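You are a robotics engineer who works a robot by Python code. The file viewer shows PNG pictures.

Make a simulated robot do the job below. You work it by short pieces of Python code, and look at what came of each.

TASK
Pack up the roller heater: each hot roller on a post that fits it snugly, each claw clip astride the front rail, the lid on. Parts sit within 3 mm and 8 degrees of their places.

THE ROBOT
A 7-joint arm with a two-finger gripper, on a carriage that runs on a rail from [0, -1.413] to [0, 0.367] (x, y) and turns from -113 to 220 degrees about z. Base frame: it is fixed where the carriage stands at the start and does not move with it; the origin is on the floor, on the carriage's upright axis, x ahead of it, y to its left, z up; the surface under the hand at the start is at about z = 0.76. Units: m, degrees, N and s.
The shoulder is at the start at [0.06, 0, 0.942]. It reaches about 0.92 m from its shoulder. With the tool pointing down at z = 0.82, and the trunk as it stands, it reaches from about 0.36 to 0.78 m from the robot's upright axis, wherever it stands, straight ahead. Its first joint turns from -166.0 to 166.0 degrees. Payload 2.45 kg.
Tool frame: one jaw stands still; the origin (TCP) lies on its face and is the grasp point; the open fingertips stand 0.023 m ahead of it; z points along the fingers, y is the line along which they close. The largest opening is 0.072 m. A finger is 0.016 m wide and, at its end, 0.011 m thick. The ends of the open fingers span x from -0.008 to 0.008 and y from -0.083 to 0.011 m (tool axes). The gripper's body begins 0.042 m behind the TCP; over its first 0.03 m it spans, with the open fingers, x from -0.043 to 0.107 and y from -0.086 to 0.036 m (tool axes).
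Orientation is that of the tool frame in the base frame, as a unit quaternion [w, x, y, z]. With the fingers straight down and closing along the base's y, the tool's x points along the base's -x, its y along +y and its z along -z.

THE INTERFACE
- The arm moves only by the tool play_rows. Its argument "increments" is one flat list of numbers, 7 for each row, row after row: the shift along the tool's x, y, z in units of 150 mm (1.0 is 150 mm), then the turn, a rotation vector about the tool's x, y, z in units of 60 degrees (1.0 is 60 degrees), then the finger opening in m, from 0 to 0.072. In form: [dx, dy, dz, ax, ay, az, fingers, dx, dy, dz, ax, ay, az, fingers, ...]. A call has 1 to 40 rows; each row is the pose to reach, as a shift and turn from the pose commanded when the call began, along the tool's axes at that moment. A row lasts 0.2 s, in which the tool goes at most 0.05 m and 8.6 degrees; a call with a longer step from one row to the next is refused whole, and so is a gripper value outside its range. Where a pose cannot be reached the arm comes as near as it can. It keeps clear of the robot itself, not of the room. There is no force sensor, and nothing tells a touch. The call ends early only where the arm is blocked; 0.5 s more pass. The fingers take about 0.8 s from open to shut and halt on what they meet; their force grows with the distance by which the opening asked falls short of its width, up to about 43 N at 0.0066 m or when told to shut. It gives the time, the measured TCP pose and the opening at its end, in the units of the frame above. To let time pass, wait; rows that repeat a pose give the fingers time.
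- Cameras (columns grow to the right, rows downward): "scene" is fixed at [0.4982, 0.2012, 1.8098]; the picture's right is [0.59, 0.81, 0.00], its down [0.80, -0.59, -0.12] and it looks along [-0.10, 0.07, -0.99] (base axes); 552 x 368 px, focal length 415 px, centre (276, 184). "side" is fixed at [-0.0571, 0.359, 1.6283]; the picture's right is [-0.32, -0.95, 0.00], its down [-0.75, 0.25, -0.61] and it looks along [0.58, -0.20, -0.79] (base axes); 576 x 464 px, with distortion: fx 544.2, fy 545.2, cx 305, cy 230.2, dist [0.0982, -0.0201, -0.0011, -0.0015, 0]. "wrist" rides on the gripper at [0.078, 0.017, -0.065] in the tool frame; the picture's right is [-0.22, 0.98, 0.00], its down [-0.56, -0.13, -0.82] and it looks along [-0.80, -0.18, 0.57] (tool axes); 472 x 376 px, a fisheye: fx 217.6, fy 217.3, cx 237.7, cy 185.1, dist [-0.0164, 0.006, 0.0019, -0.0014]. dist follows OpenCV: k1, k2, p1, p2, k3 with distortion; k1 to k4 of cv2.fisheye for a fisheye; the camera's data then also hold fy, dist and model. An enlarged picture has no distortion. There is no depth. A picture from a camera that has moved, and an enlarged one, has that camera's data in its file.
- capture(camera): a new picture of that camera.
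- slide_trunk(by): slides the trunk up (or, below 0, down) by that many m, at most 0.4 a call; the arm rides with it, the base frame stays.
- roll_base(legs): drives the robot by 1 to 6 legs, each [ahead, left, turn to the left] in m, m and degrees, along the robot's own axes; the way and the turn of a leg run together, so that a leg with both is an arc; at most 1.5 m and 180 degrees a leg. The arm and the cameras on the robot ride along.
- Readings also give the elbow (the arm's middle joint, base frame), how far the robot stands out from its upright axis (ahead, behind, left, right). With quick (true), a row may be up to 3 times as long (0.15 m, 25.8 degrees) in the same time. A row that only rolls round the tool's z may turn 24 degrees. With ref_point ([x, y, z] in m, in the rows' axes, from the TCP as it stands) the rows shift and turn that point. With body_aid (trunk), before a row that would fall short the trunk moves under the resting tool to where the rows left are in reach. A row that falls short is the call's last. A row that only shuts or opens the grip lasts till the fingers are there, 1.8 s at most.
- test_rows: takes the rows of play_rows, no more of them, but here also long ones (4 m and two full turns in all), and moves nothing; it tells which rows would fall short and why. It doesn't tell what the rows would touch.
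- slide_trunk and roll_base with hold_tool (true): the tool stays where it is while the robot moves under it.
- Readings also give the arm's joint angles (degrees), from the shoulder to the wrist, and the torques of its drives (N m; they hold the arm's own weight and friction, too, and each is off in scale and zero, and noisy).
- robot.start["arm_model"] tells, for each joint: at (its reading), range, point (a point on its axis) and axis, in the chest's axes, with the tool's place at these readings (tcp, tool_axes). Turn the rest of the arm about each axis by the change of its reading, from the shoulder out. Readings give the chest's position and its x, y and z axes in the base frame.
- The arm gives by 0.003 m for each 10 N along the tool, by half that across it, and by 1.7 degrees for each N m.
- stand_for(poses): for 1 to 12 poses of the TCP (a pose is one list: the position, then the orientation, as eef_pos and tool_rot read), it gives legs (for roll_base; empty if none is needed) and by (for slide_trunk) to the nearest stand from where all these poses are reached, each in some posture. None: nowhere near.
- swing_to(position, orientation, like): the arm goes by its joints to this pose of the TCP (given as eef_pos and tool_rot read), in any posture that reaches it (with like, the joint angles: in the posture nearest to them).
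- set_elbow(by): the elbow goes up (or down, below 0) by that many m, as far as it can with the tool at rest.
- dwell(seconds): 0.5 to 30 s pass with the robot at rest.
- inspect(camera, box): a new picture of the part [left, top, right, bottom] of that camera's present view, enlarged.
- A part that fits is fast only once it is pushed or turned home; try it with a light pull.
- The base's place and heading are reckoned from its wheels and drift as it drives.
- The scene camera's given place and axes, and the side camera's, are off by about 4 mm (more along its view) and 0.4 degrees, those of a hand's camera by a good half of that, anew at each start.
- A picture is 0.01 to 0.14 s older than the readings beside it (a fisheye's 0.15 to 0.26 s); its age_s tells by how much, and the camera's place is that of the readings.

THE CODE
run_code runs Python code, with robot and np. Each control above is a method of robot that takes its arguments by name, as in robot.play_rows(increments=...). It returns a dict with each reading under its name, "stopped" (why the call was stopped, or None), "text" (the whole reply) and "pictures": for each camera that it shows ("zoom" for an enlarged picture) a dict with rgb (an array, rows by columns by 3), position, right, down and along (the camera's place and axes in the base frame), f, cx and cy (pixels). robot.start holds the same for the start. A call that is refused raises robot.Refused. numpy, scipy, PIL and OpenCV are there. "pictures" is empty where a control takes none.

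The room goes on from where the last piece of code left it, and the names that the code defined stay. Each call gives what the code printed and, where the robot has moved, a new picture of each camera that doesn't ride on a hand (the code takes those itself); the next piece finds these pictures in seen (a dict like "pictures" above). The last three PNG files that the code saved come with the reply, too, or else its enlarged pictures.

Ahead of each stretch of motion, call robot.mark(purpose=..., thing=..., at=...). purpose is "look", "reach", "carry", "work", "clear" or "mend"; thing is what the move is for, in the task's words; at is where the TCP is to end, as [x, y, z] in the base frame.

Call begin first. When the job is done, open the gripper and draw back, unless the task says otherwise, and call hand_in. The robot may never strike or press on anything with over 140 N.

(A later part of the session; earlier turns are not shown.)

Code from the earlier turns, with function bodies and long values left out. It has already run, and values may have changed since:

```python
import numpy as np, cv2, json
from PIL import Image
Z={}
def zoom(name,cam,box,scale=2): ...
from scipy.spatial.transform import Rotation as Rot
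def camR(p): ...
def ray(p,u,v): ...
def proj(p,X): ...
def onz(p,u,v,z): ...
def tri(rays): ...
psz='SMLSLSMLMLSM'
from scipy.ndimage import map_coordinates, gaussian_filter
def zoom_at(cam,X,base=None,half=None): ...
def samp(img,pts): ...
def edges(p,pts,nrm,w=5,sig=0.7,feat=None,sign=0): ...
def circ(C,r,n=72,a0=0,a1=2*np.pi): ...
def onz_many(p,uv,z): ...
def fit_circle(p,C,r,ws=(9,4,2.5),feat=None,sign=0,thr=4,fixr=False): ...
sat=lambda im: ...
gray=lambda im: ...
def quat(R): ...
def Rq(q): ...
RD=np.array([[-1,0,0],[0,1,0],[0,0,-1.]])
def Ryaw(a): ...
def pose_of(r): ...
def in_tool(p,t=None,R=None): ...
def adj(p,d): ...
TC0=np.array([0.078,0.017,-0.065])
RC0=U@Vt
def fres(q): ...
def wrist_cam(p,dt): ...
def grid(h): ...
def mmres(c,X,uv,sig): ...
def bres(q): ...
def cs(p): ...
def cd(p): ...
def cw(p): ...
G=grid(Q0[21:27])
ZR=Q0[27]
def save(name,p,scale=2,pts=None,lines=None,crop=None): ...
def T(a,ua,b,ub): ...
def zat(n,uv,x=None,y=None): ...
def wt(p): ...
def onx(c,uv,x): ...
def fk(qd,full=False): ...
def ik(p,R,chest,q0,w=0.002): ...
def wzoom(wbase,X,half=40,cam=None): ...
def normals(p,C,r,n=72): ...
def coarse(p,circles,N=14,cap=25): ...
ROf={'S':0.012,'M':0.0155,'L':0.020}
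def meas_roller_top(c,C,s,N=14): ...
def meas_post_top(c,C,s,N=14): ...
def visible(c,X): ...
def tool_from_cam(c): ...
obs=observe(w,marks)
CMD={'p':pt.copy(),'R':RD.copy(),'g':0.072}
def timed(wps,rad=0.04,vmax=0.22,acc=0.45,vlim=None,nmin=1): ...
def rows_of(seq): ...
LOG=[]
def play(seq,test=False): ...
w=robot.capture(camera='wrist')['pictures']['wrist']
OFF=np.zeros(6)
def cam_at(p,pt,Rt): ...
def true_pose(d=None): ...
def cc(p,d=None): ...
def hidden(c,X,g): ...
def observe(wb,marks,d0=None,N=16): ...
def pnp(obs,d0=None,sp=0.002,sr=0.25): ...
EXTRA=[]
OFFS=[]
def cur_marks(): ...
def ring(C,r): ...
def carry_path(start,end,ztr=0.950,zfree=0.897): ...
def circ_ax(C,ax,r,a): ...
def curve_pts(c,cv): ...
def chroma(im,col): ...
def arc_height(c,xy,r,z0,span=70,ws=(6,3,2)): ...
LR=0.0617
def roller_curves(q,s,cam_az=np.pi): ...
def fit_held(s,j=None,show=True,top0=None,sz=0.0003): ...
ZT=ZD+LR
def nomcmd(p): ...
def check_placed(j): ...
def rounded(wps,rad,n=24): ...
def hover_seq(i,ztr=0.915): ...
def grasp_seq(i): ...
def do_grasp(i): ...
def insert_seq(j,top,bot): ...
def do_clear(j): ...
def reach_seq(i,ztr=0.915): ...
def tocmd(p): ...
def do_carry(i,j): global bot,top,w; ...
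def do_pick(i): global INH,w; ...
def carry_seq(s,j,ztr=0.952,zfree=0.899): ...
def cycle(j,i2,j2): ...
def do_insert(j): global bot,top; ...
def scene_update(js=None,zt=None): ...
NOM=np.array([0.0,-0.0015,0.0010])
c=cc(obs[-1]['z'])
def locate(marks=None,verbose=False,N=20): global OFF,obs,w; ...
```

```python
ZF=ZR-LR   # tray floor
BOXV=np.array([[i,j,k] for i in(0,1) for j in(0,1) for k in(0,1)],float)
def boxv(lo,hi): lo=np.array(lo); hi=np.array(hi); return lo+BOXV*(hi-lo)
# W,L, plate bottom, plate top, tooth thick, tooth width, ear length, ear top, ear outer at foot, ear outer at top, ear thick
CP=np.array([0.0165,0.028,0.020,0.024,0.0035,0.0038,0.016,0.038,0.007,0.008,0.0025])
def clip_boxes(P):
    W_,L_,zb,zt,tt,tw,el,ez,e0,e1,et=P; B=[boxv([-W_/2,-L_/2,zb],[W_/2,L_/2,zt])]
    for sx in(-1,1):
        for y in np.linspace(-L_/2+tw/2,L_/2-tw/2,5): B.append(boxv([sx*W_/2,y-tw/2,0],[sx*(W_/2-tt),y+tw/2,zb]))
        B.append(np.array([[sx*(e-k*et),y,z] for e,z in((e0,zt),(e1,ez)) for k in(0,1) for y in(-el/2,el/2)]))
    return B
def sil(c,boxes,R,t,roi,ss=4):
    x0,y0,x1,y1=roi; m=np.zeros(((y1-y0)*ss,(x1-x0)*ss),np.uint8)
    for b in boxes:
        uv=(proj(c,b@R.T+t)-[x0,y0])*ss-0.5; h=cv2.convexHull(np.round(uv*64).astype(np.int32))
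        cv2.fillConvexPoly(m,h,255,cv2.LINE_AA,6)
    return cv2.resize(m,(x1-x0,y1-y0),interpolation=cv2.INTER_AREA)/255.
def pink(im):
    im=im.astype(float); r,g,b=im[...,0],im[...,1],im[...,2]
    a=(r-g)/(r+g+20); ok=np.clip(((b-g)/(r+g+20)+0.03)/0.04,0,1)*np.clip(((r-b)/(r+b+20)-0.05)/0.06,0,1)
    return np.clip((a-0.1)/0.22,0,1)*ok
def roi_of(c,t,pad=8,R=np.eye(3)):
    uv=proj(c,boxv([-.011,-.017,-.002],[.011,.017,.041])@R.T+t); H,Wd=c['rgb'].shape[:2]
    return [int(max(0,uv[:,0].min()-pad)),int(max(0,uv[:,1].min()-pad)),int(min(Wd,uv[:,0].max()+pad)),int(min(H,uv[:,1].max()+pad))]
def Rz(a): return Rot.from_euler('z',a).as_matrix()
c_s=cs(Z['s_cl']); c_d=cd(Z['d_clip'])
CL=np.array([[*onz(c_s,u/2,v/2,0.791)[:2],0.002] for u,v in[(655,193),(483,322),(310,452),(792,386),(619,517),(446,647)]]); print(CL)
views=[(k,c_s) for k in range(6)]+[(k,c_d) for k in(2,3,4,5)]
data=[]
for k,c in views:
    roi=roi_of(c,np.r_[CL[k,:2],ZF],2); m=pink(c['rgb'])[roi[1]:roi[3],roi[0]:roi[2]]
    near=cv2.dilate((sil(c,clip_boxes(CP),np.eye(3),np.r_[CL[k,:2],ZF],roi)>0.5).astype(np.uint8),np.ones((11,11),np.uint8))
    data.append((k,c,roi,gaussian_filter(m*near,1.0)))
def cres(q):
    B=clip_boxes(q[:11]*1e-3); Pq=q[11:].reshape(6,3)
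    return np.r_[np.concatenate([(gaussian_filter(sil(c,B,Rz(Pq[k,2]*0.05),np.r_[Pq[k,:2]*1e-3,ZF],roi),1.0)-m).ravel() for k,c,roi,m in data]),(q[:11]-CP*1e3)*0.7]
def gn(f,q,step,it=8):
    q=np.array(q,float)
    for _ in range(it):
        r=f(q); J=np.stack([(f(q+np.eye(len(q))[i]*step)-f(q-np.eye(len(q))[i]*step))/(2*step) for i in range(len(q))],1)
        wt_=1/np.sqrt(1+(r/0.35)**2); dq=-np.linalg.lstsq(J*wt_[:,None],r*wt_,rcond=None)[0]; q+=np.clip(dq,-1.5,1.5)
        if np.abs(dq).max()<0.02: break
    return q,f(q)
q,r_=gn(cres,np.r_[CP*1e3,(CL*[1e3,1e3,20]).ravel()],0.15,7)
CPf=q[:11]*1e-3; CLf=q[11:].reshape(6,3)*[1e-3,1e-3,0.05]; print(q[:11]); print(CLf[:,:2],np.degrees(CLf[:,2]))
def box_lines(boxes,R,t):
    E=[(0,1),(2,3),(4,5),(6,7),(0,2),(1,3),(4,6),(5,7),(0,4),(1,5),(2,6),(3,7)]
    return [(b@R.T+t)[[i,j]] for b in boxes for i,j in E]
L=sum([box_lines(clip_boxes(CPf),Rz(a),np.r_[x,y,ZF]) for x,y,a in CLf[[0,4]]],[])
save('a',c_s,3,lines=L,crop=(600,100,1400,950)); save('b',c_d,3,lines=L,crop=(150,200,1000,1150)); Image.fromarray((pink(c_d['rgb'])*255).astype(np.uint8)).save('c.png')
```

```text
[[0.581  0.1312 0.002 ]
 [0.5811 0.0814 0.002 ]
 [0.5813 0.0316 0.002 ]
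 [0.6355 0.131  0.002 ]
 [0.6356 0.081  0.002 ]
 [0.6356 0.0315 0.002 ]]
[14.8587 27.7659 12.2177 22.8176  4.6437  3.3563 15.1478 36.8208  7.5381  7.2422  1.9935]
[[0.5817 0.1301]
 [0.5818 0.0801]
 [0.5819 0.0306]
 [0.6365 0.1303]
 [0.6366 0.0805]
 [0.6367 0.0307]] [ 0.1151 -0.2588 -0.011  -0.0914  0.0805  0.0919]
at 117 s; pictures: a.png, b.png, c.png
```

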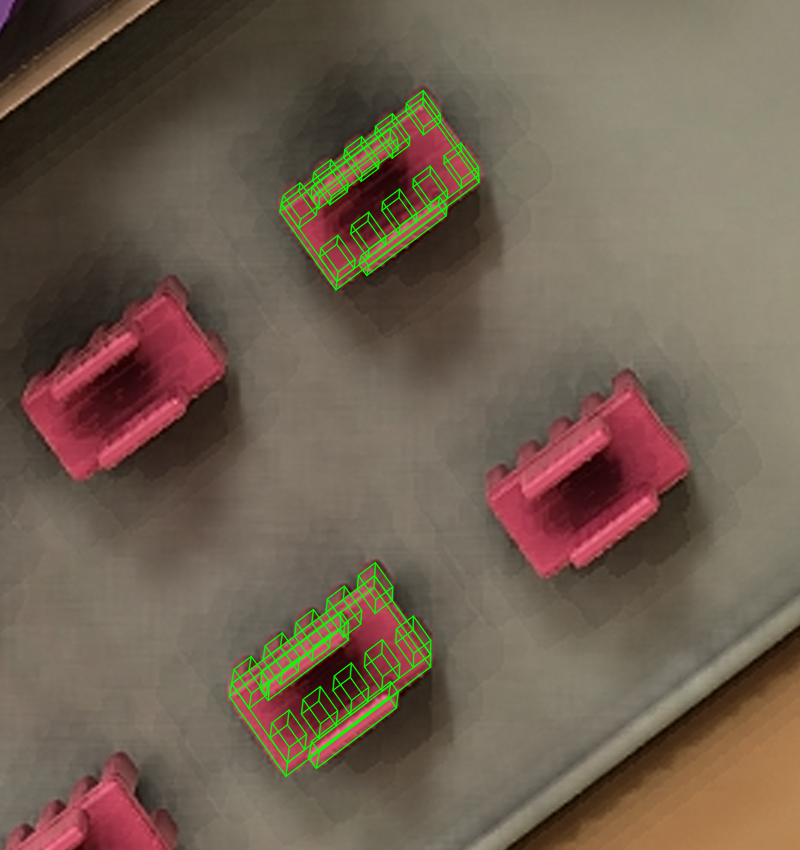

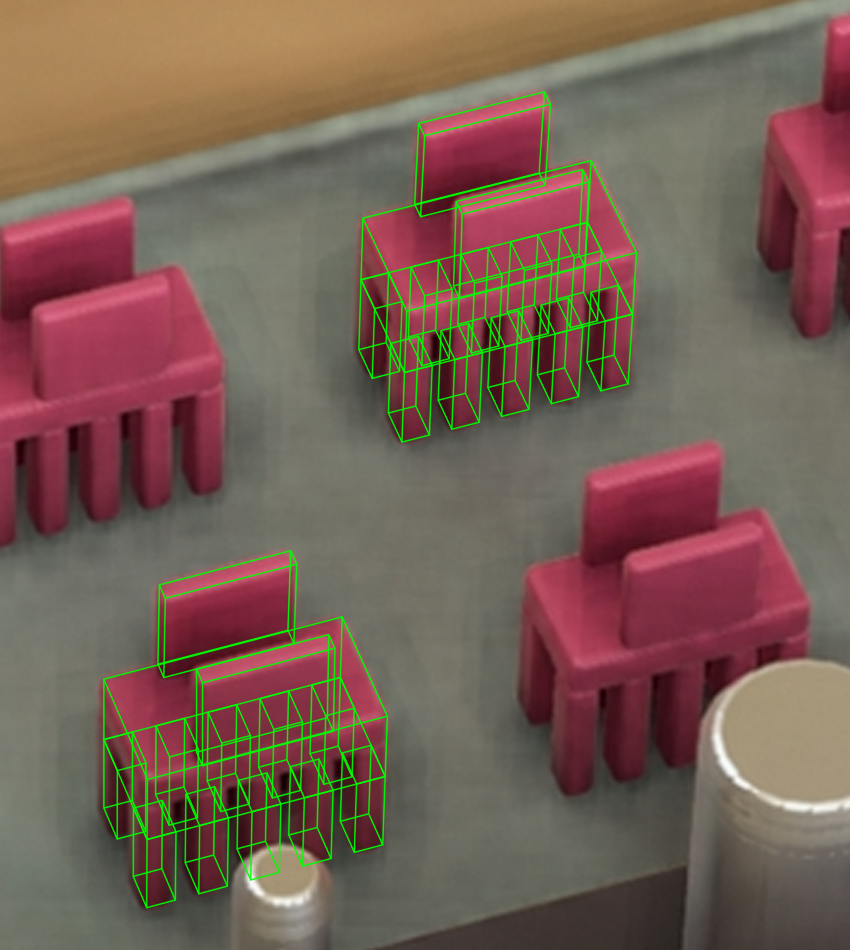

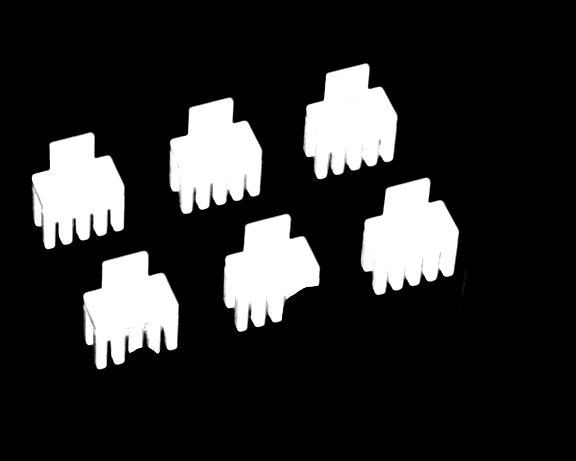

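```python
def pink2(im):
    im=im.astype(float); r,g,b=im[...,0],im[...,1],im[...,2]
    d=r-g; bg=np.median(d); loc=cv2.dilate(gaussian_filter(d,0.6),np.ones((5,5),np.uint8))
    a=(r-g)/(r+g+20); core=cv2.dilate((a>0.3).astype(np.uint8),np.ones((5,5),np.uint8))
    return np.maximum(np.clip((d-bg)/np.maximum(loc-bg,25),0,1)*core,cv2.erode((a>0.25).astype(np.uint8),np.ones((3,3),np.uint8)))
def sil(c,boxes,R,t,roi,ss=6):
    x0,y0,x1,y1=roi; m=np.zeros(((y1-y0)*ss,(x1-x0)*ss),np.uint8)
    for b in boxes:
        uv=(proj(c,b@R.T+t)-[x0,y0])*ss-0.5; h=cv2.convexHull(np.round(uv*64).astype(np.int32))
        cv2.fillConvexPoly(m,h,255,cv2.LINE_8,6)
    return cv2.resize(m,(x1-x0,y1-y0),interpolation=cv2.INTER_AREA)/255.
CP=np.array([0.016,0.028,0.020,0.0235,0.0035,0.0038,0.016,0.0375,0.0075,0.0075,0.0025])
data=[]
for k,c in views:
    roi=roi_of(c,np.r_[CL[k,:2],ZF],2); m=pink2(c['rgb'])[roi[1]:roi[3],roi[0]:roi[2]]
    near=cv2.dilate((sil(c,clip_boxes(CP),np.eye(3),np.r_[CL[k,:2],ZF],roi)>0.5).astype(np.uint8),np.ones((11,11),np.uint8))
    data.append((k,c,roi,gaussian_filter(m*near,1.0)))
def cres(q):
    B=clip_boxes(q[:11]*1e-3); Pq=q[11:].reshape(6,3)
    return np.r_[np.concatenate([(gaussian_filter(sil(c,B,Rz(Pq[k,2]*0.05),np.r_[Pq[k,:2]*1e-3,ZF],roi),1.0)-m).ravel() for k,c,roi,m in data]),(q[:11]-CP*1e3)*np.array([.7,.7,10,1,3,1,1,1,1,1,3])]
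q,r_=gn(cres,np.r_[CP*1e3,(CL*[1e3,1e3,20]).ravel()],0.15,7)
CPf=q[:11]*1e-3; CLf=q[11:].reshape(6,3)*[1e-3,1e-3,0.05]; print(q[:11]); print(CLf[:,:2],np.degrees(CLf[:,2]))
L=sum([box_lines(clip_boxes(CPf),Rz(a),np.r_[x,y,ZF]) for x,y,a in CLf[[0,4]]],[])
save('a',c_s,4,lines=L,crop=(1000,200,1800,1250)); save('b',c_d,3,lines=L,crop=(150,200,1000,1150)); Image.fromarray((np.hstack([pink2(c_s['rgb']),pink(c_s['rgb'])])*255).astype(np.uint8)).save('c.png')
```

```text
[14.9954 27.8404 14.0107 22.6838  4.7247  3.2512 15.039  36.7342  7.7958  7.2801  2.2746]
[[0.5817 0.1301]
 [0.5818 0.0802]
 [0.582  0.0305]
 [0.6366 0.1303]
 [0.6367 0.0805]
 [0.6368 0.0306]] [ 0.099  -0.265   0.0567 -0.3395 -0.0373  0.0488]
at 117 s; pictures: a.png, b.png, c.png
```

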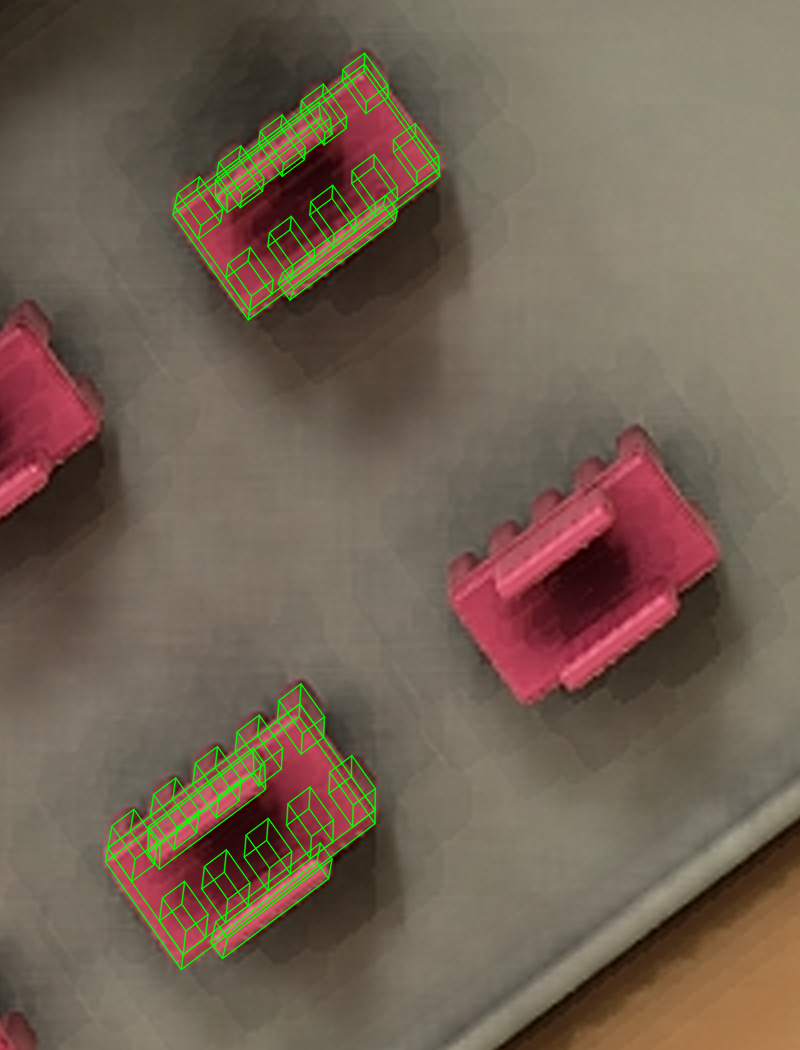

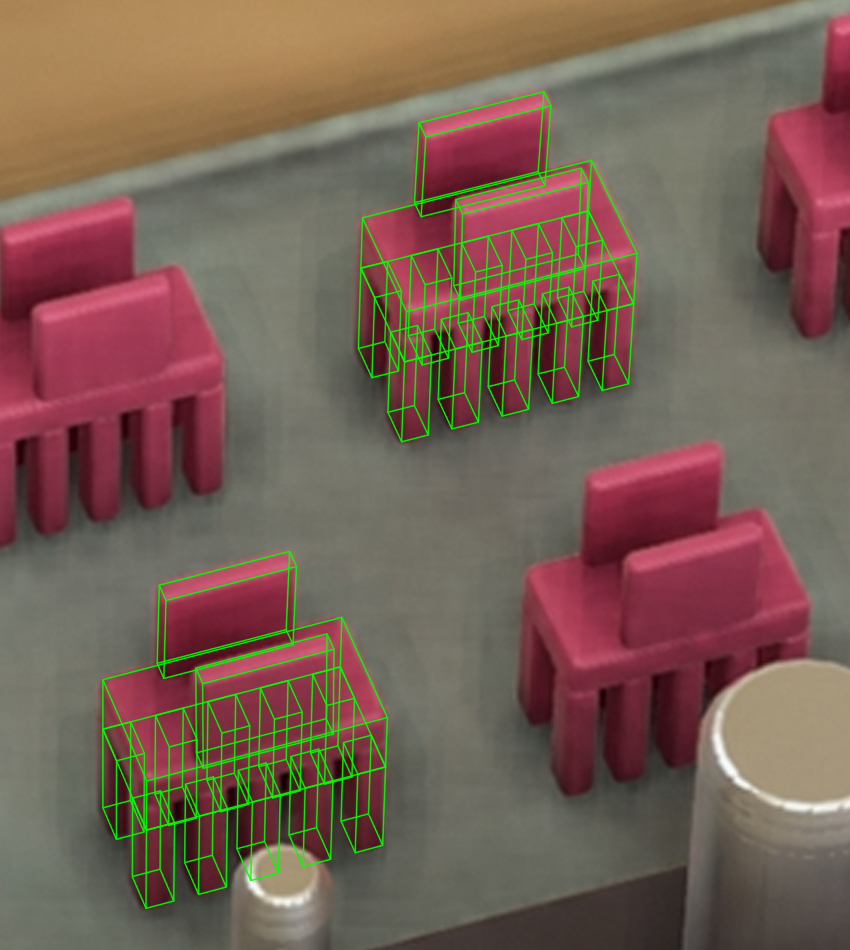

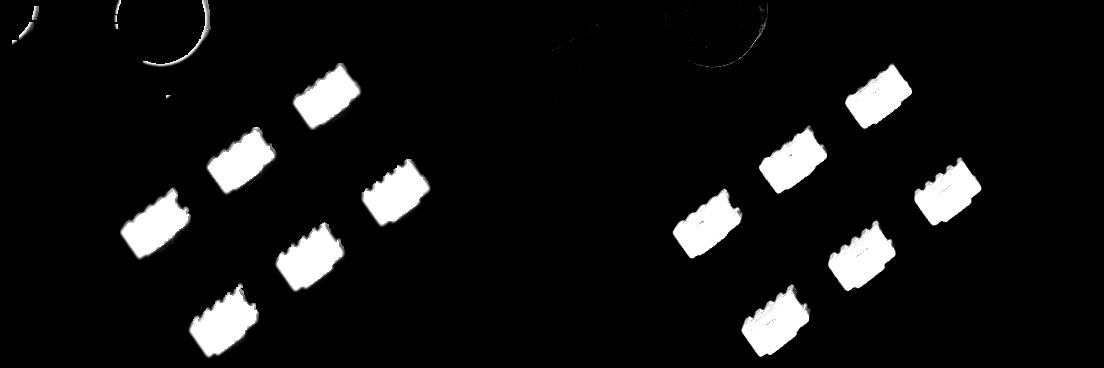

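```python
OFF[2]=0.001
zz=robot.inspect(camera='side',box=[365,215,461,292])['pictures']['zoom']; c=cd(zz)
pt,Rt=true_pose()
def cam_cube(a=0.026,depth=0.026,back=0.002,t=TC0):
    return boxv([-a/2,-a/2,-back-depth],[a/2,a/2,-back])@RC0+t
B=[cam_cube(),boxv([-0.02,-0.086,-0.075],[0.02,0.025,-0.042])]
print(B[0].min(0),B[0].max(0))
save('a',c,2,lines=box_lines(B,Rt,pt),pts=[pt+Rt@TC0]);
```

```text
[ 0.0695  0.003  -0.0917] [ 0.1105  0.0363 -0.0555]
at 117 s; pictures: a.png
```

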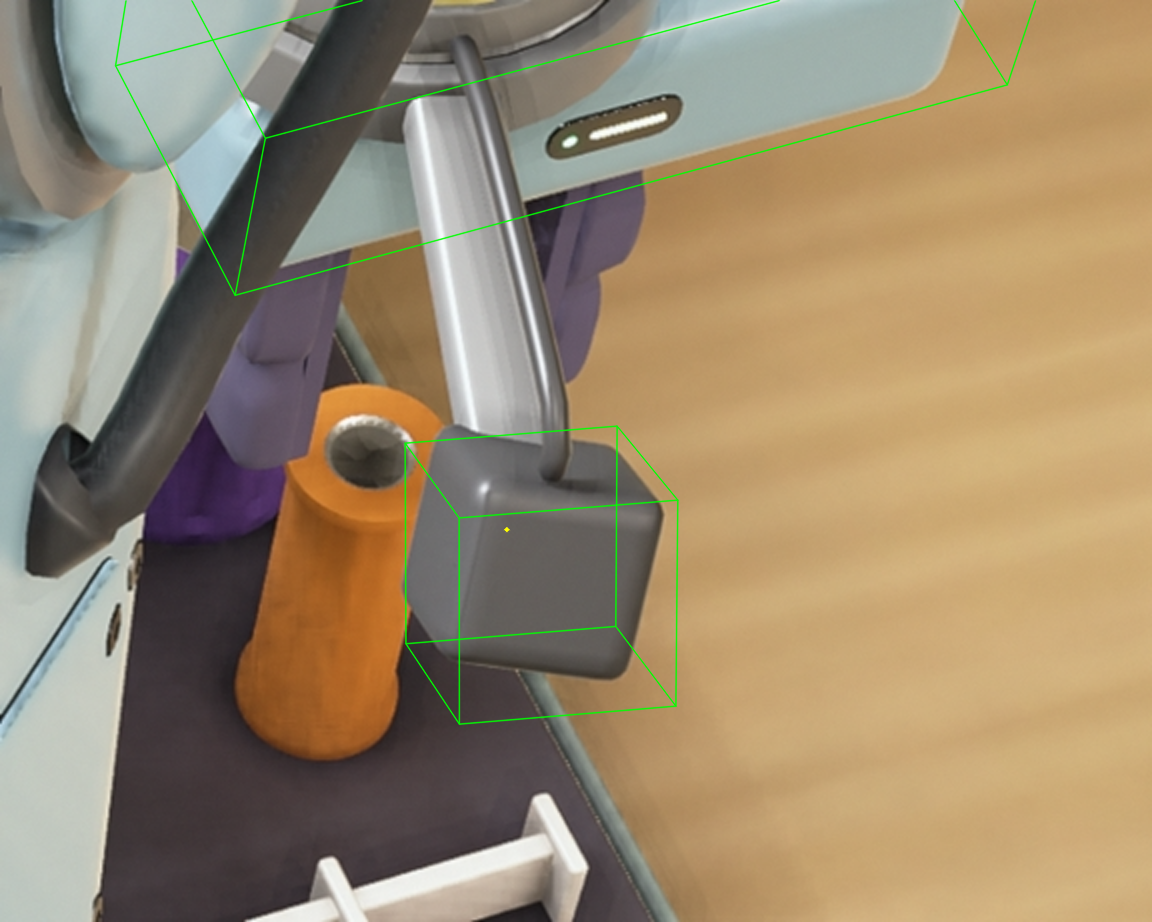

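```python
RL=Rot.from_euler('y',10,degrees=True).as_matrix()@RD
CXY=CLf[:,:2]+[-0.0004,0.0003]; EL=0.0154; ZTIP=ZF+0.0262
def clip_tcp(xy,zfoot,gap=0.0):
    """TCP for a clip whose feet stand at zfoot"""
    return np.array([xy[0]+0.003,xy[1]+EL/2+gap,zfoot+0.0262+0.02265])
from scipy.spatial.transform import Slerp
def slerp(R0_,R1_,u): return Slerp([0,1],Rot.from_matrix([R0_,R1_]))(np.clip(u,0,1)).as_matrix()
def hand_pts(g,clip=False):
    P=[[x,y,z] for x in(-.008,.008) for y in(0,.007,.0135,-g,-g-.007,-g-.0135) for z in np.linspace(-.042,.023,14)]
    P+=[[x,y,-.042] for x in(-.022,.022) for y in np.linspace(-.086,.026,12)]
    P+=list(cam_cube())+[cam_cube().mean(0)+[0,0,0.019]]
    P=np.array(P)
    if clip:
        C=np.array([[x,y,z] for x in(-.008,.008) for y in(-.014,0,.014) for z in(0,.012,.023)])+[0,0,0]-clip_tcp([0,0],0)
        P=np.vstack([P,C@RL])
    return P
def clearance(seq,clip=False):
    """least distance of the hand from the seated rollers along the rows"""
    prev=(CMD['p'],CMD['R'],CMD['g']); best=(1,None)
    for n,cur in enumerate(seq):
        for t in np.linspace(0,1,8):
            p=(1-t)*prev[0]+t*np.array(cur[0])+NOM; R=slerp(prev[1],cur[1],t); X=hand_pts(cur[2],clip)@R.T+p
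            for j in range(12):
                dr=np.hypot(*(X[:,:2]-G[j,:2]).T)-ROf[psz[j]]; dz=X[:,2]-ZT
                d=np.where((dr<0)&(dz<0),np.maximum(dr,dz),np.hypot(np.maximum(dr,0),np.maximum(dz,0))).min()
                if d<best[0]: best=(round(float(d),4),n,j)
        prev=(np.array(cur[0]),cur[1],cur[2])
    return best
NOM=np.array([0.0,-0.0016,0.0011])
k=0; e=nomcmd(clip_tcp(CXY[k],ZF,0.003)+[0,0,0.0175]); p=CMD['p']
P,u=timed([p,[e[0],e[1],0.916],e],rad=[(0.03,0.04)],vlim=lambda q,d,rest: 0.012+rest*4)
seq=[(q,slerp(RD,RL,a/0.65),EL+0.007) for q,a in zip(P,u)]
print(P,clearance(seq),clearance([(nomcmd(clip_tcp(CXY[k],ZF)),RL,EL)])); print(play(seq,True)['text'])
robot.mark(purpose='reach',thing='claw clip',at=[float(v) for v in clip_tcp(CXY[k],ZF)])
r=play(seq); OFF[:3]=NOM
w=robot.capture(camera='wrist')['pictures']['wrist']
L=sum([box_lines(clip_boxes(CPf)[:1],Rz(0),np.r_[x,y,ZF]) for x,y in CXY],[])
save('w',cc(w),lines=L); z=wzoom(w,np.r_[CXY[0],ZF+0.02],60,cc(w)); save('z',cc(z),lines=L);
```

```text
[[0.416  0.062  0.908 ]
 [0.4405 0.0737 0.9092]
 [0.4779 0.0917 0.9109]
 [0.5166 0.1102 0.9128]
 [0.5553 0.1288 0.9146]
 [0.583  0.1421 0.8917]
 [0.5843 0.1427 0.8597]
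 [0.5843 0.1427 0.8433]
 [0.5843 0.1427 0.8358]
 [0.5843 0.1427 0.8325]] (0.015, 0, 0) (-0.0122, 0, 9)
every row is in reach
t 119.1 rows 10 stopped None cmd [0.5843 0.1427 0.8325] read-cmd [ 0.8765 -2.7193 -0.7727] rot [-0.2084 -0.13    0.2484] grip 0.0217 q [3.9, 46.5, -20.0, 87.7, -5.5, 67.9, -45.8] chest [0.0003, 0.3019, 0.9421]
at 119 s; pictures: scene, side, w.png, z.png
```

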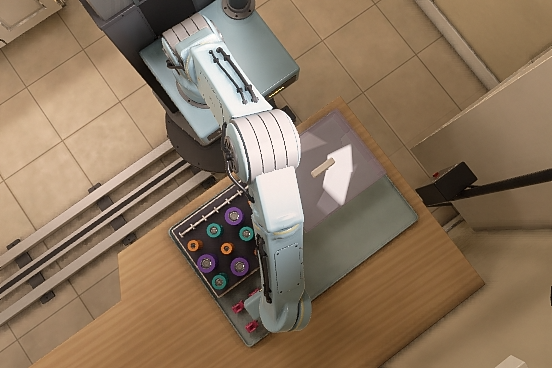

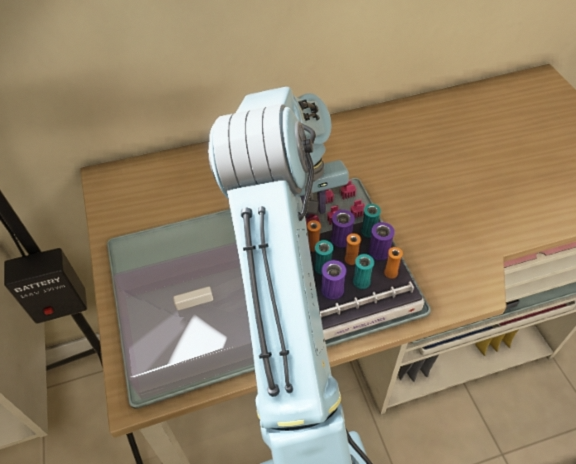

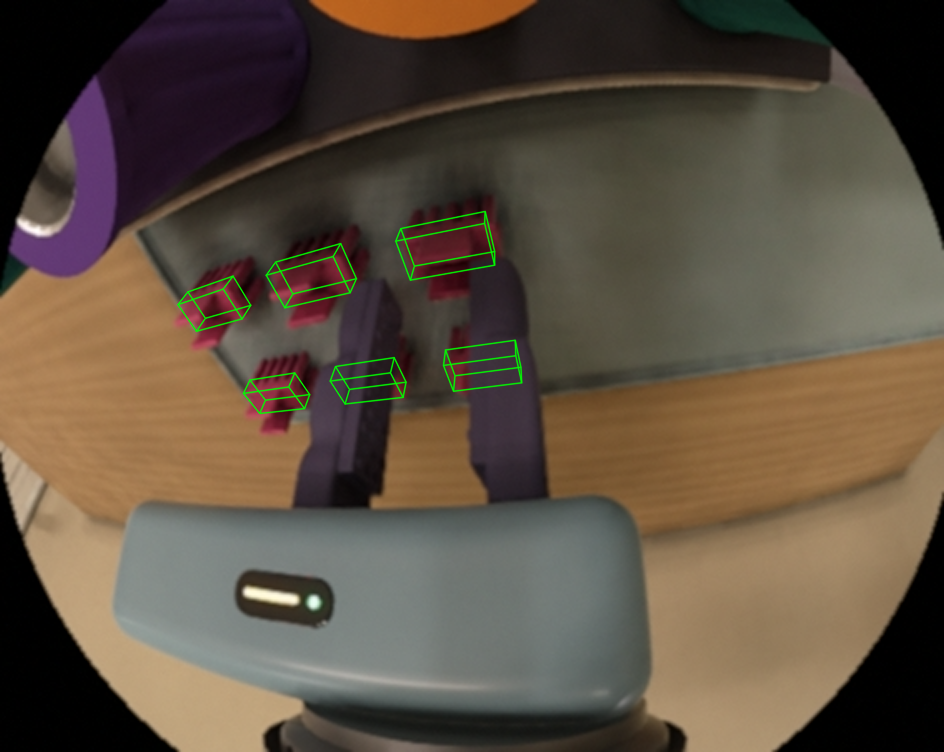

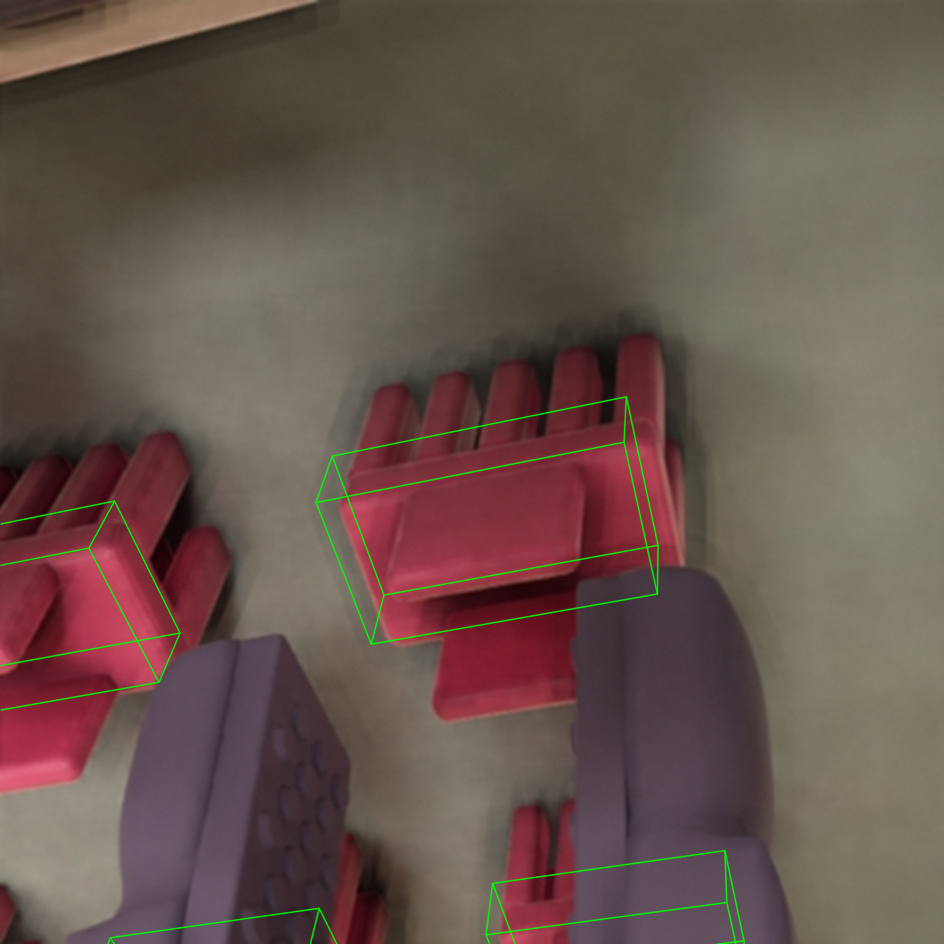

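```python
DIRS=np.array([[i,j,k] for i in(-1,0,1) for j in(-1,0,1) for k in(-1,0,1) if (i,j,k)!=(0,0,0)],float); DIRS/=np.linalg.norm(DIRS,axis=1)[:,None]
def rbox(b,r=0.0008):
    m=b.mean(0); out=[]
    for v in b:
        sg=np.sign(v-m); D=DIRS[(DIRS*sg>=0).all(1)]; out.append(v-sg*r+D*r)
    return np.vstack(out)
def clip_r(P): return [rbox(b) for b in clip_boxes(P)]
def finger_mask(c,roi,g,pad=3):
    pt,Rt=true_pose() if 'tool' not in c else c['tool']
    B=[boxv([-.008,0.0002,-.045],[.008,.0138,.0232]),boxv([-.008,-g-.0138,-.045],[.008,-g-0.0002,.0232])]
    m=sil(c,B,Rt,pt,roi,2)>0.01
    return 1-cv2.dilate(m.astype(np.uint8),np.ones((2*pad+1,2*pad+1),np.uint8))
def pinkw(im):
    im=gaussian_filter(im.astype(float),(0.5,0.5,0)); r,g,b=im[...,0],im[...,1],im[...,2]
    a=(r-g)/(r+g+20); core=(a>0.22)&(b<0.8*r)&(b>0.75*g)
    d=np.where(b<r+5,r-g,0); loc=cv2.dilate(np.where(core,d,0),np.ones((5,5),np.uint8)); nb=cv2.dilate(core.astype(np.uint8),np.ones((5,5),np.uint8))
    return np.maximum(np.clip((d-5)/np.maximum(loc-5,15),0,1)*nb,cv2.erode(core.astype(np.uint8),np.ones((3,3),np.uint8)))
gnow=LOG[-1][2]['gripper_width']
OFF[:3]=[0.0005,-0.0036,0.0013]
wd=[]
for k in(0,1,2,5):
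    z=wzoom(w,np.r_[CXY[k],ZF+0.018],40,cc(w)); c=cc(z); roi=roi_of(c,np.r_[CXY[k],ZF],10)
    m=pinkw(z['rgb'])[roi[1]:roi[3],roi[0]:roi[2]]; care=finger_mask(c,roi,gnow)
    for k2 in range(6):
        if k2!=k: care=care*(1-cv2.dilate((sil(c,clip_boxes(CPf),np.eye(3),np.r_[CXY[k2],ZF],roi,1)>0).astype(np.uint8),np.ones((15,15),np.uint8)))
    wd.append((k,z,roi,gaussian_filter(m,1.5),care))
CP=np.array([0.016,0.0285,0.020,0.0235,0.004,0.0036,0.0156,0.0375,0.0078,0.0078,0.0028])
lay=lambda g_: np.array([[g_[0]+ (k//3)*g_[2]+ (k%3)*0.1,g_[1]+(k//3)*0.12-(k%3)*g_[3]] for k in range(6)])*1e-3
def jres(q):
    B=clip_r(q[:11]*1e-3); XY=lay(q[11:15]); d=np.r_[q[15:18]*1e-3,q[18:21]*0.005]
    a=[(gaussian_filter(sil(c,B,Rz(0.002),np.r_[XY[k],ZF],roi,4),1.0)-m).ravel() for k,c,roi,m in data]
    b=[((gaussian_filter(sil(cc(z,d),B,Rz(0.002),np.r_[XY[k],ZF],roi,2),1.5)-m)*care)[::2,::2].ravel()*1.2 for k,z,roi,m,care in wd]
    return np.r_[np.concatenate(a+b),(q[:11]-CP*1e3)*np.array([.7,.7,5,1,1,1,1,1,1,1,1]),(q[18:21]*0.005-np.radians([-0.15,-0.25,-0.1]))/0.005*1.0]
def gn(f,q,step,it=8,fs=0.35,npri=0):
    q=np.array(q,float); I=np.eye(len(q))
    for _ in range(it):
        r=f(q); J=np.stack([(f(q+I[i]*step)-f(q-I[i]*step))/(2*step) for i in range(len(q))],1)
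        wt_=1/np.sqrt(1+(r/fs)**2)
        if npri: wt_[-npri:]=1
        dq=-np.linalg.lstsq(J*wt_[:,None],r*wt_,rcond=None)[0]; q+=np.clip(dq,-1.5,1.5)
        if np.abs(dq).max()<0.02: break
    return q,f(q)
q,r_=gn(jres,np.r_[CP*1e3,581.5,130.3,54.8,49.8,OFF[:3]*1e3,np.radians([-0.15,-0.25,-0.1])/0.005],0.15,9,npri=14)
print(q[:11],q[11:15],q[15:18],np.degrees(q[18:]*0.005))
CPf=q[:11]*1e-3; CXY=lay(q[11:15]); OFF=np.r_[q[15:18]*1e-3,q[18:]*0.005]
tl=[]
for k,z,roi,m,care in wd:
    tl.append(cv2.resize(save('t',cc(z),2,lines=box_lines(clip_boxes(CPf),Rz(0.002),np.r_[CXY[k],ZF]),crop=[v*2 for v in roi]),(600,600)))
Image.fromarray(np.vstack([np.hstack(tl[:2]),np.hstack(tl[2:])])).save('t.png')
```

```text
[15.558  28.3395 19.8132 23.1434  5.2191  3.7132 15.5084 37.2992  7.6835  7.4948  2.8032] [581.6414 130.2278  54.8033  49.774 ] [ 0.1717 -3.9402  0.6105] [-0.2297 -0.1771 -0.0237]
at 119 s; pictures: t.png
```

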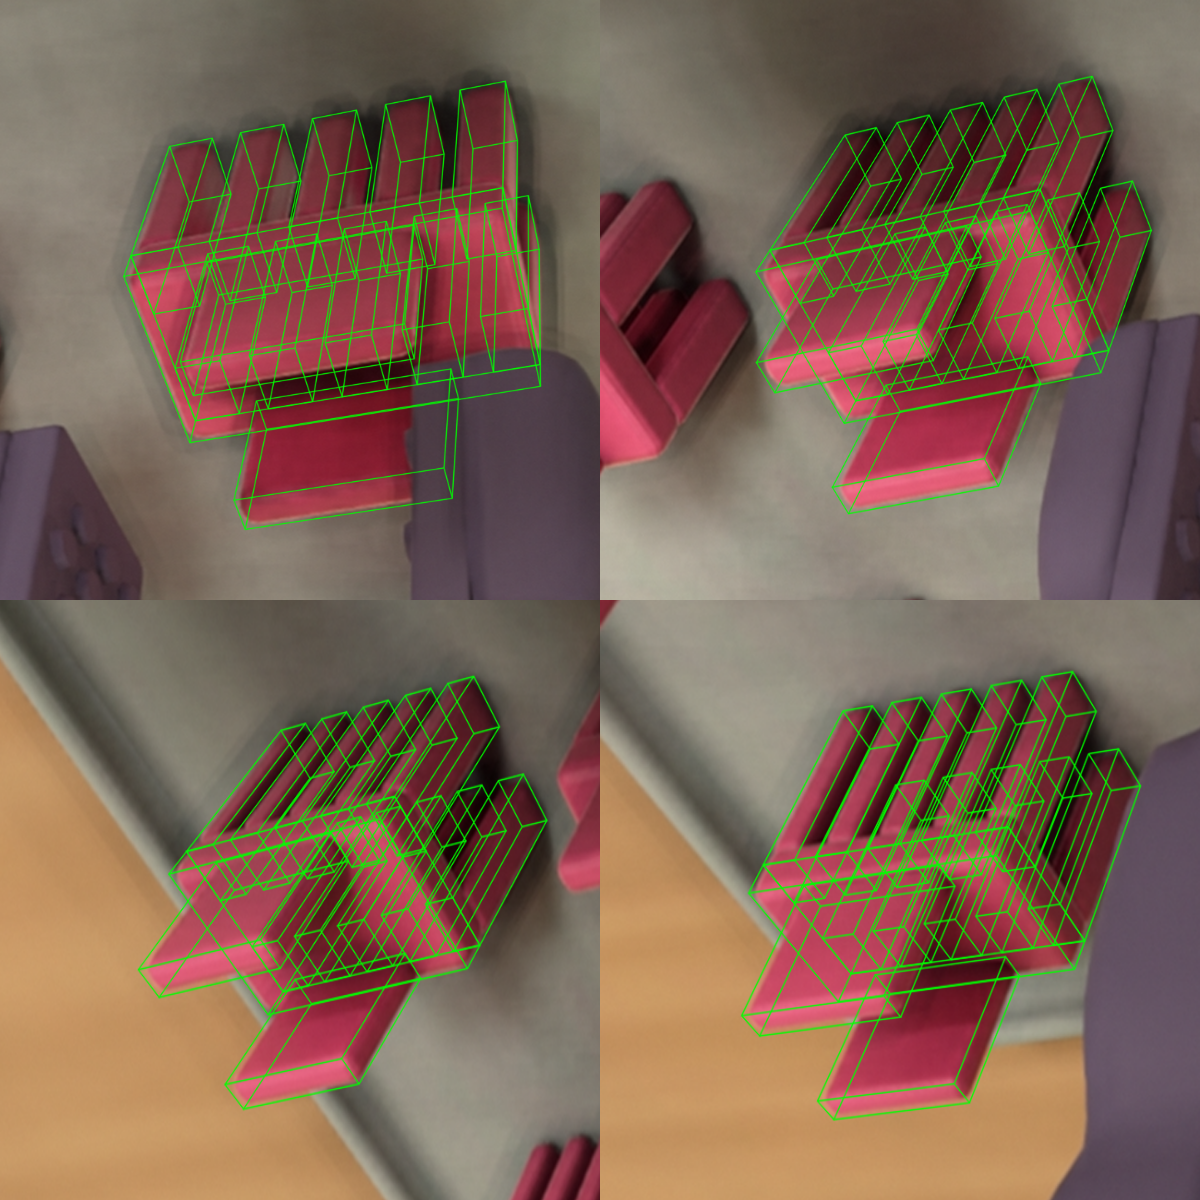

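```python
EL=0.0155
CB=clip_r(CPf); CBx=clip_boxes(CPf)
def locate_clips(ks,it=5,show=True):
    """hand offset from the clips standing on the tray"""
    global OFF,w
    w=robot.capture(camera='wrist')['pictures']['wrist']; g=LOG[-1][2]['gripper_width']
    for rep in range(2):
        wd=[]
        for k in ks:
            X=np.r_[CXY[k],ZF+0.018]
            if not visible(cc(w),X): continue
            z=wzoom(w,X,45,cc(w)); c=cc(z); roi=roi_of(c,np.r_[CXY[k],ZF],14)
            m=pinkw(z['rgb'])[roi[1]:roi[3],roi[0]:roi[2]]; care=finger_mask(c,roi,g)
            for k2 in cleft:
                if k2!=k: care=care*(1-cv2.dilate((sil(c,CBx,np.eye(3),np.r_[CXY[k2],ZF],roi,1)>0).astype(np.uint8),np.ones((15,15),np.uint8)))
            wd.append((k,z,roi,m,care))
        sg=(5,1.5)[rep]; d0=OFF.copy(); wm=[gaussian_filter(x[3],sg) for x in wd]
        def f(q):
            d=np.r_[q[:3]*1e-3,q[3:]*0.005]
            return np.r_[np.concatenate([((gaussian_filter(sil(cc(z,d),CB,Rz(0.002),np.r_[CXY[k],ZF],roi,2),sg)-mm)*care)[::2,::2].ravel() for (k,z,roi,m,care),mm in zip(wd,wm)]),(d[:3]-d0[:3])/0.003,(d[3:]-np.radians([-0.2,-0.2,-0.1]))/0.005*2]
        q,r_=gn(f,np.r_[OFF[:3]*1e3,OFF[3:]/0.005],0.2,it,npri=6); OFF=np.r_[q[:3]*1e-3,q[3:]*0.005]
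    print('offset mm',np.round(q[:3],2),np.round(np.degrees(OFF[3:]),2),'rms',np.round(r_.std(),3),[x[0] for x in wd])
    if show: k,z=wd[0][:2]; save('z',cc(z),2,lines=box_lines([CBx[0],CBx[6],CBx[12],CBx[1],CBx[5]],Rz(0.002),np.r_[CXY[k],ZF]))
cleft=set(range(6))
NOM=np.array([0.0001,-0.0027,0.0008])
k=0; a=nomcmd(clip_tcp(CXY[k],ZF,0.003)+[0,0,0.012]); b=nomcmd(clip_tcp(CXY[k],ZF,0.002))
P,u=timed([CMD['p'],a,b],rad=0.003,vmax=0.05,acc=0.2,vlim=lambda q,d,rest: 0.008+rest*4)
seq=[(q,RL,CMD['g']) for q in P]; print(clearance(seq))
r=play(seq); OFF[:3]=NOM
locate_clips([0,1,5])
pt,_=true_pose(); print('tcp error',(pt-clip_tcp(CXY[k],ZF))*1e3)
save('a',robot.inspect(camera='side',box=[275,165,371,242])['pictures']['zoom']);
```

```text
(0.0148, 3, 10)
t 120.4 rows 4 stopped None cmd [0.5845 0.1427 0.8153] read-cmd [-0.7414  0.4222  0.8273] rot [-0.2084 -0.13    0.2484] grip 0.0217 q [4.0, 47.9, -19.6, 88.2, -4.3, 65.6, -45.1] chest [0.0002, 0.3019, 0.9421]
offset mm [ 0.52 -2.52  1.06] [-0.18 -0.18 -0.06] rms 0.051 [0, 1, 5]
tcp error [0.4212 2.1819 0.2635]
at 120 s; pictures: scene, side, z.png, a.png
```

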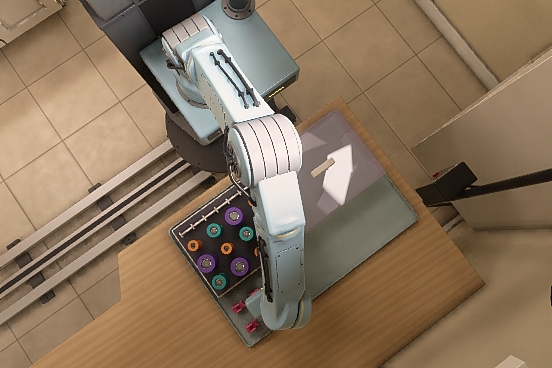

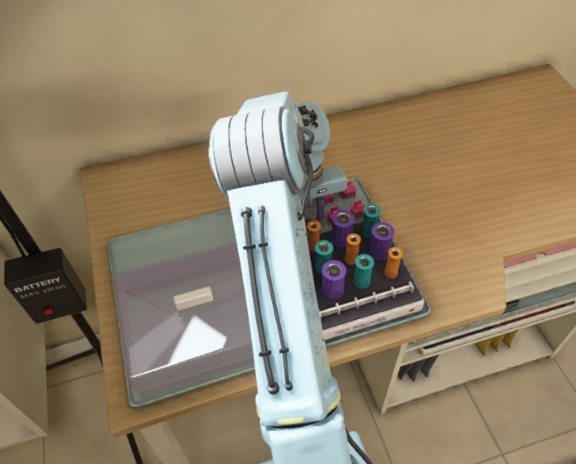

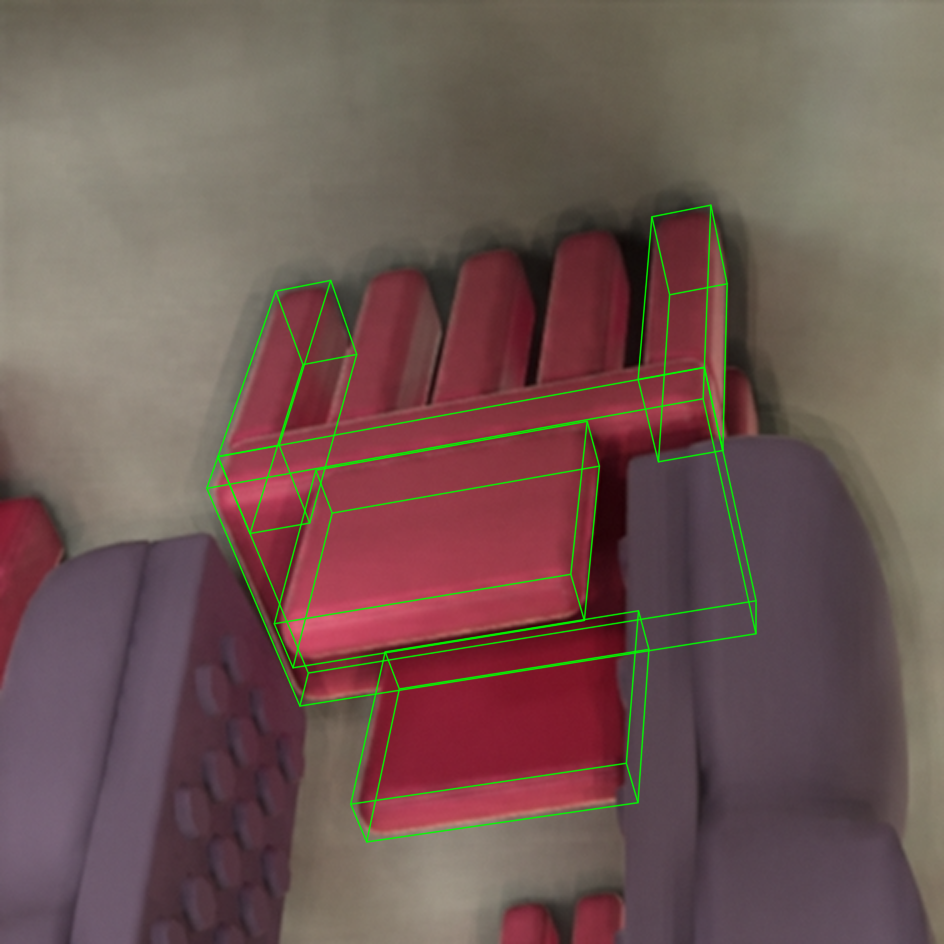

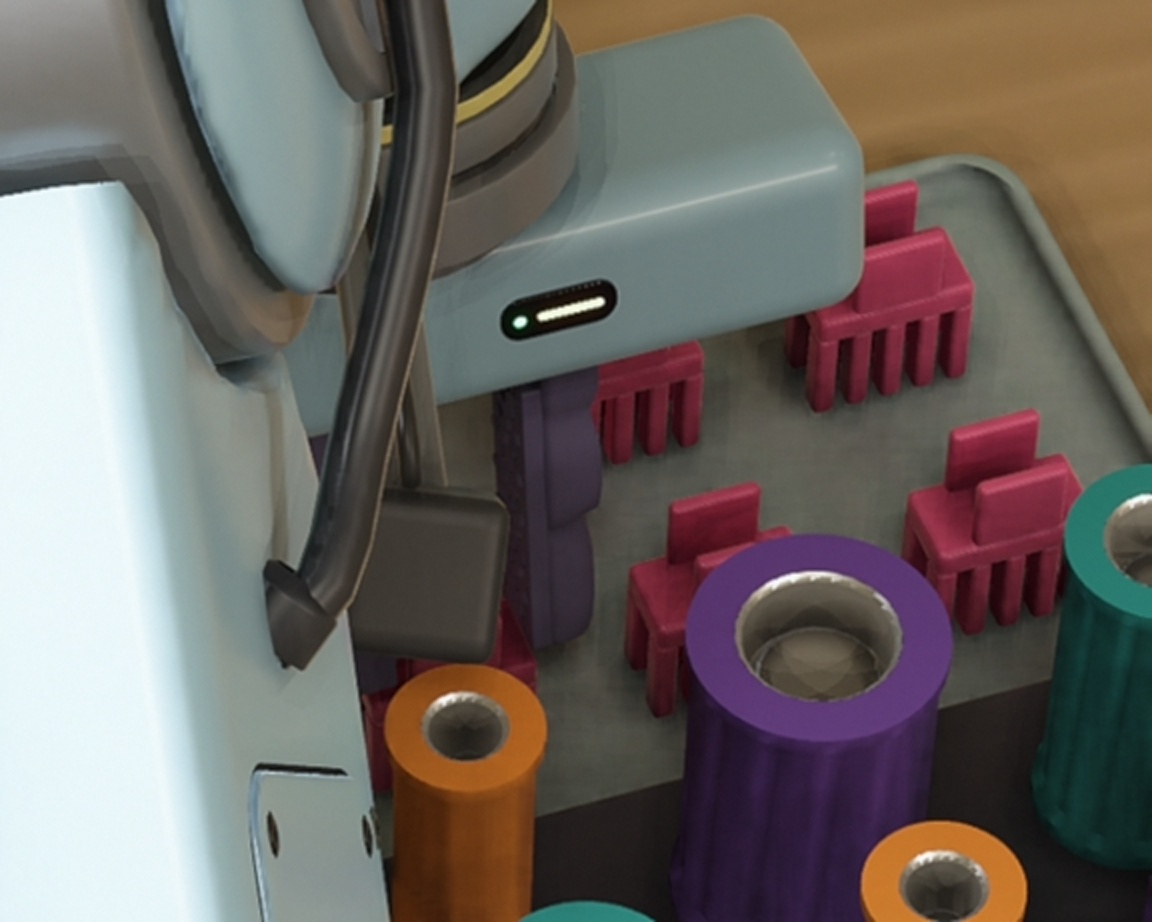

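```python
c_=CMD['p']+[-0.0003,-0.0020,0]
r=play([(c_,RL,CMD['g']),(c_,RL,EL-0.005)])
cleft.discard(0)
def fit_clip(pos0,R0=np.eye(3),show=True,g=None,sp=(3,3,1.0),sr=4,others=(),name='held'):
    """pose of one clip (foot centre, turn) in the wrist picture"""
    g=LOG[-1][2]['gripper_width'] if g is None else g
    z=wzoom(w,pos0+[0,0,0.018],40,cc(w)); c=cc(z); roi=roi_of(c,pos0,16)
    m=pinkw(z['rgb'])[roi[1]:roi[3],roi[0]:roi[2]]; care=finger_mask(c,roi,g)
    own=cv2.dilate((sil(c,CBx,R0,pos0,roi,1)>0).astype(np.uint8),np.ones((41,41),np.uint8)); care=care*own
    for t2,R2 in others: care=care*(1-cv2.dilate((sil(c,CBx,R2,t2,roi,1)>0).astype(np.uint8),np.ones((9,9),np.uint8)))
    mid=np.array([0,0,0.03])
    def pose(q): R=Rot.from_rotvec(q[3:]*0.03).as_matrix()@R0; return pos0+R0@mid+q[:3]*1e-3-R@mid,R
    q=np.zeros(6)
    for sg in(5,1.5):
        mm=gaussian_filter(m,sg)
        def f(q):
            t,R=pose(q); return np.r_[((gaussian_filter(sil(c,CB,R,t,roi,2),sg)-mm)*care)[::2,::2].ravel(),q[:3]/np.array(sp)*0.5,np.degrees(q[3:]*0.03)/sr*0.5]
        q,r_=gn(f,q,0.15,6,npri=6)
    t,R=pose(q)
    if show: save(name,c,2,lines=box_lines([CBx[0],CBx[6],CBx[12],CBx[1],CBx[5]],R,t))
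    return t,R,r_.std()
locate_clips([1,2,5],show=False)
t,R,e=fit_clip(np.r_[CXY[0],ZF],others=[(np.r_[CXY[k],ZF],np.eye(3)) for k in cleft]); pt,Rt=true_pose()
print('clip moved',(t-np.r_[CXY[0],ZF])*1e3,'turn',Rot.from_matrix(R).as_rotvec(degrees=True),e,'foot-tcp',(t-pt)*1e3)
HOLD=(Rt.T@(t-pt),Rt.T@R)
```

```text
t 121.2 rows 2 stopped None cmd [0.5842 0.1407 0.8153] read-cmd [ 0.2586  0.3222 -0.5727] rot [-0.2084 -0.13    0.2484] grip 0.0151 q [4.2, 47.9, -19.6, 88.1, -4.4, 65.6, -45.3] chest [0.0002, 0.3019, 0.9421]
offset mm [ 0.43 -3.04  0.2 ] [-0.11 -0.21  0.01] rms 0.039 [1, 2, 5]
clip moved [ 0.2042 -0.5304 -0.7042] turn [1.6215 0.6442 0.7099] 0.0645761778424061 foot-tcp [ -2.8302  -7.9444 -48.9566]
at 121 s; pictures: scene, side, held.png
```

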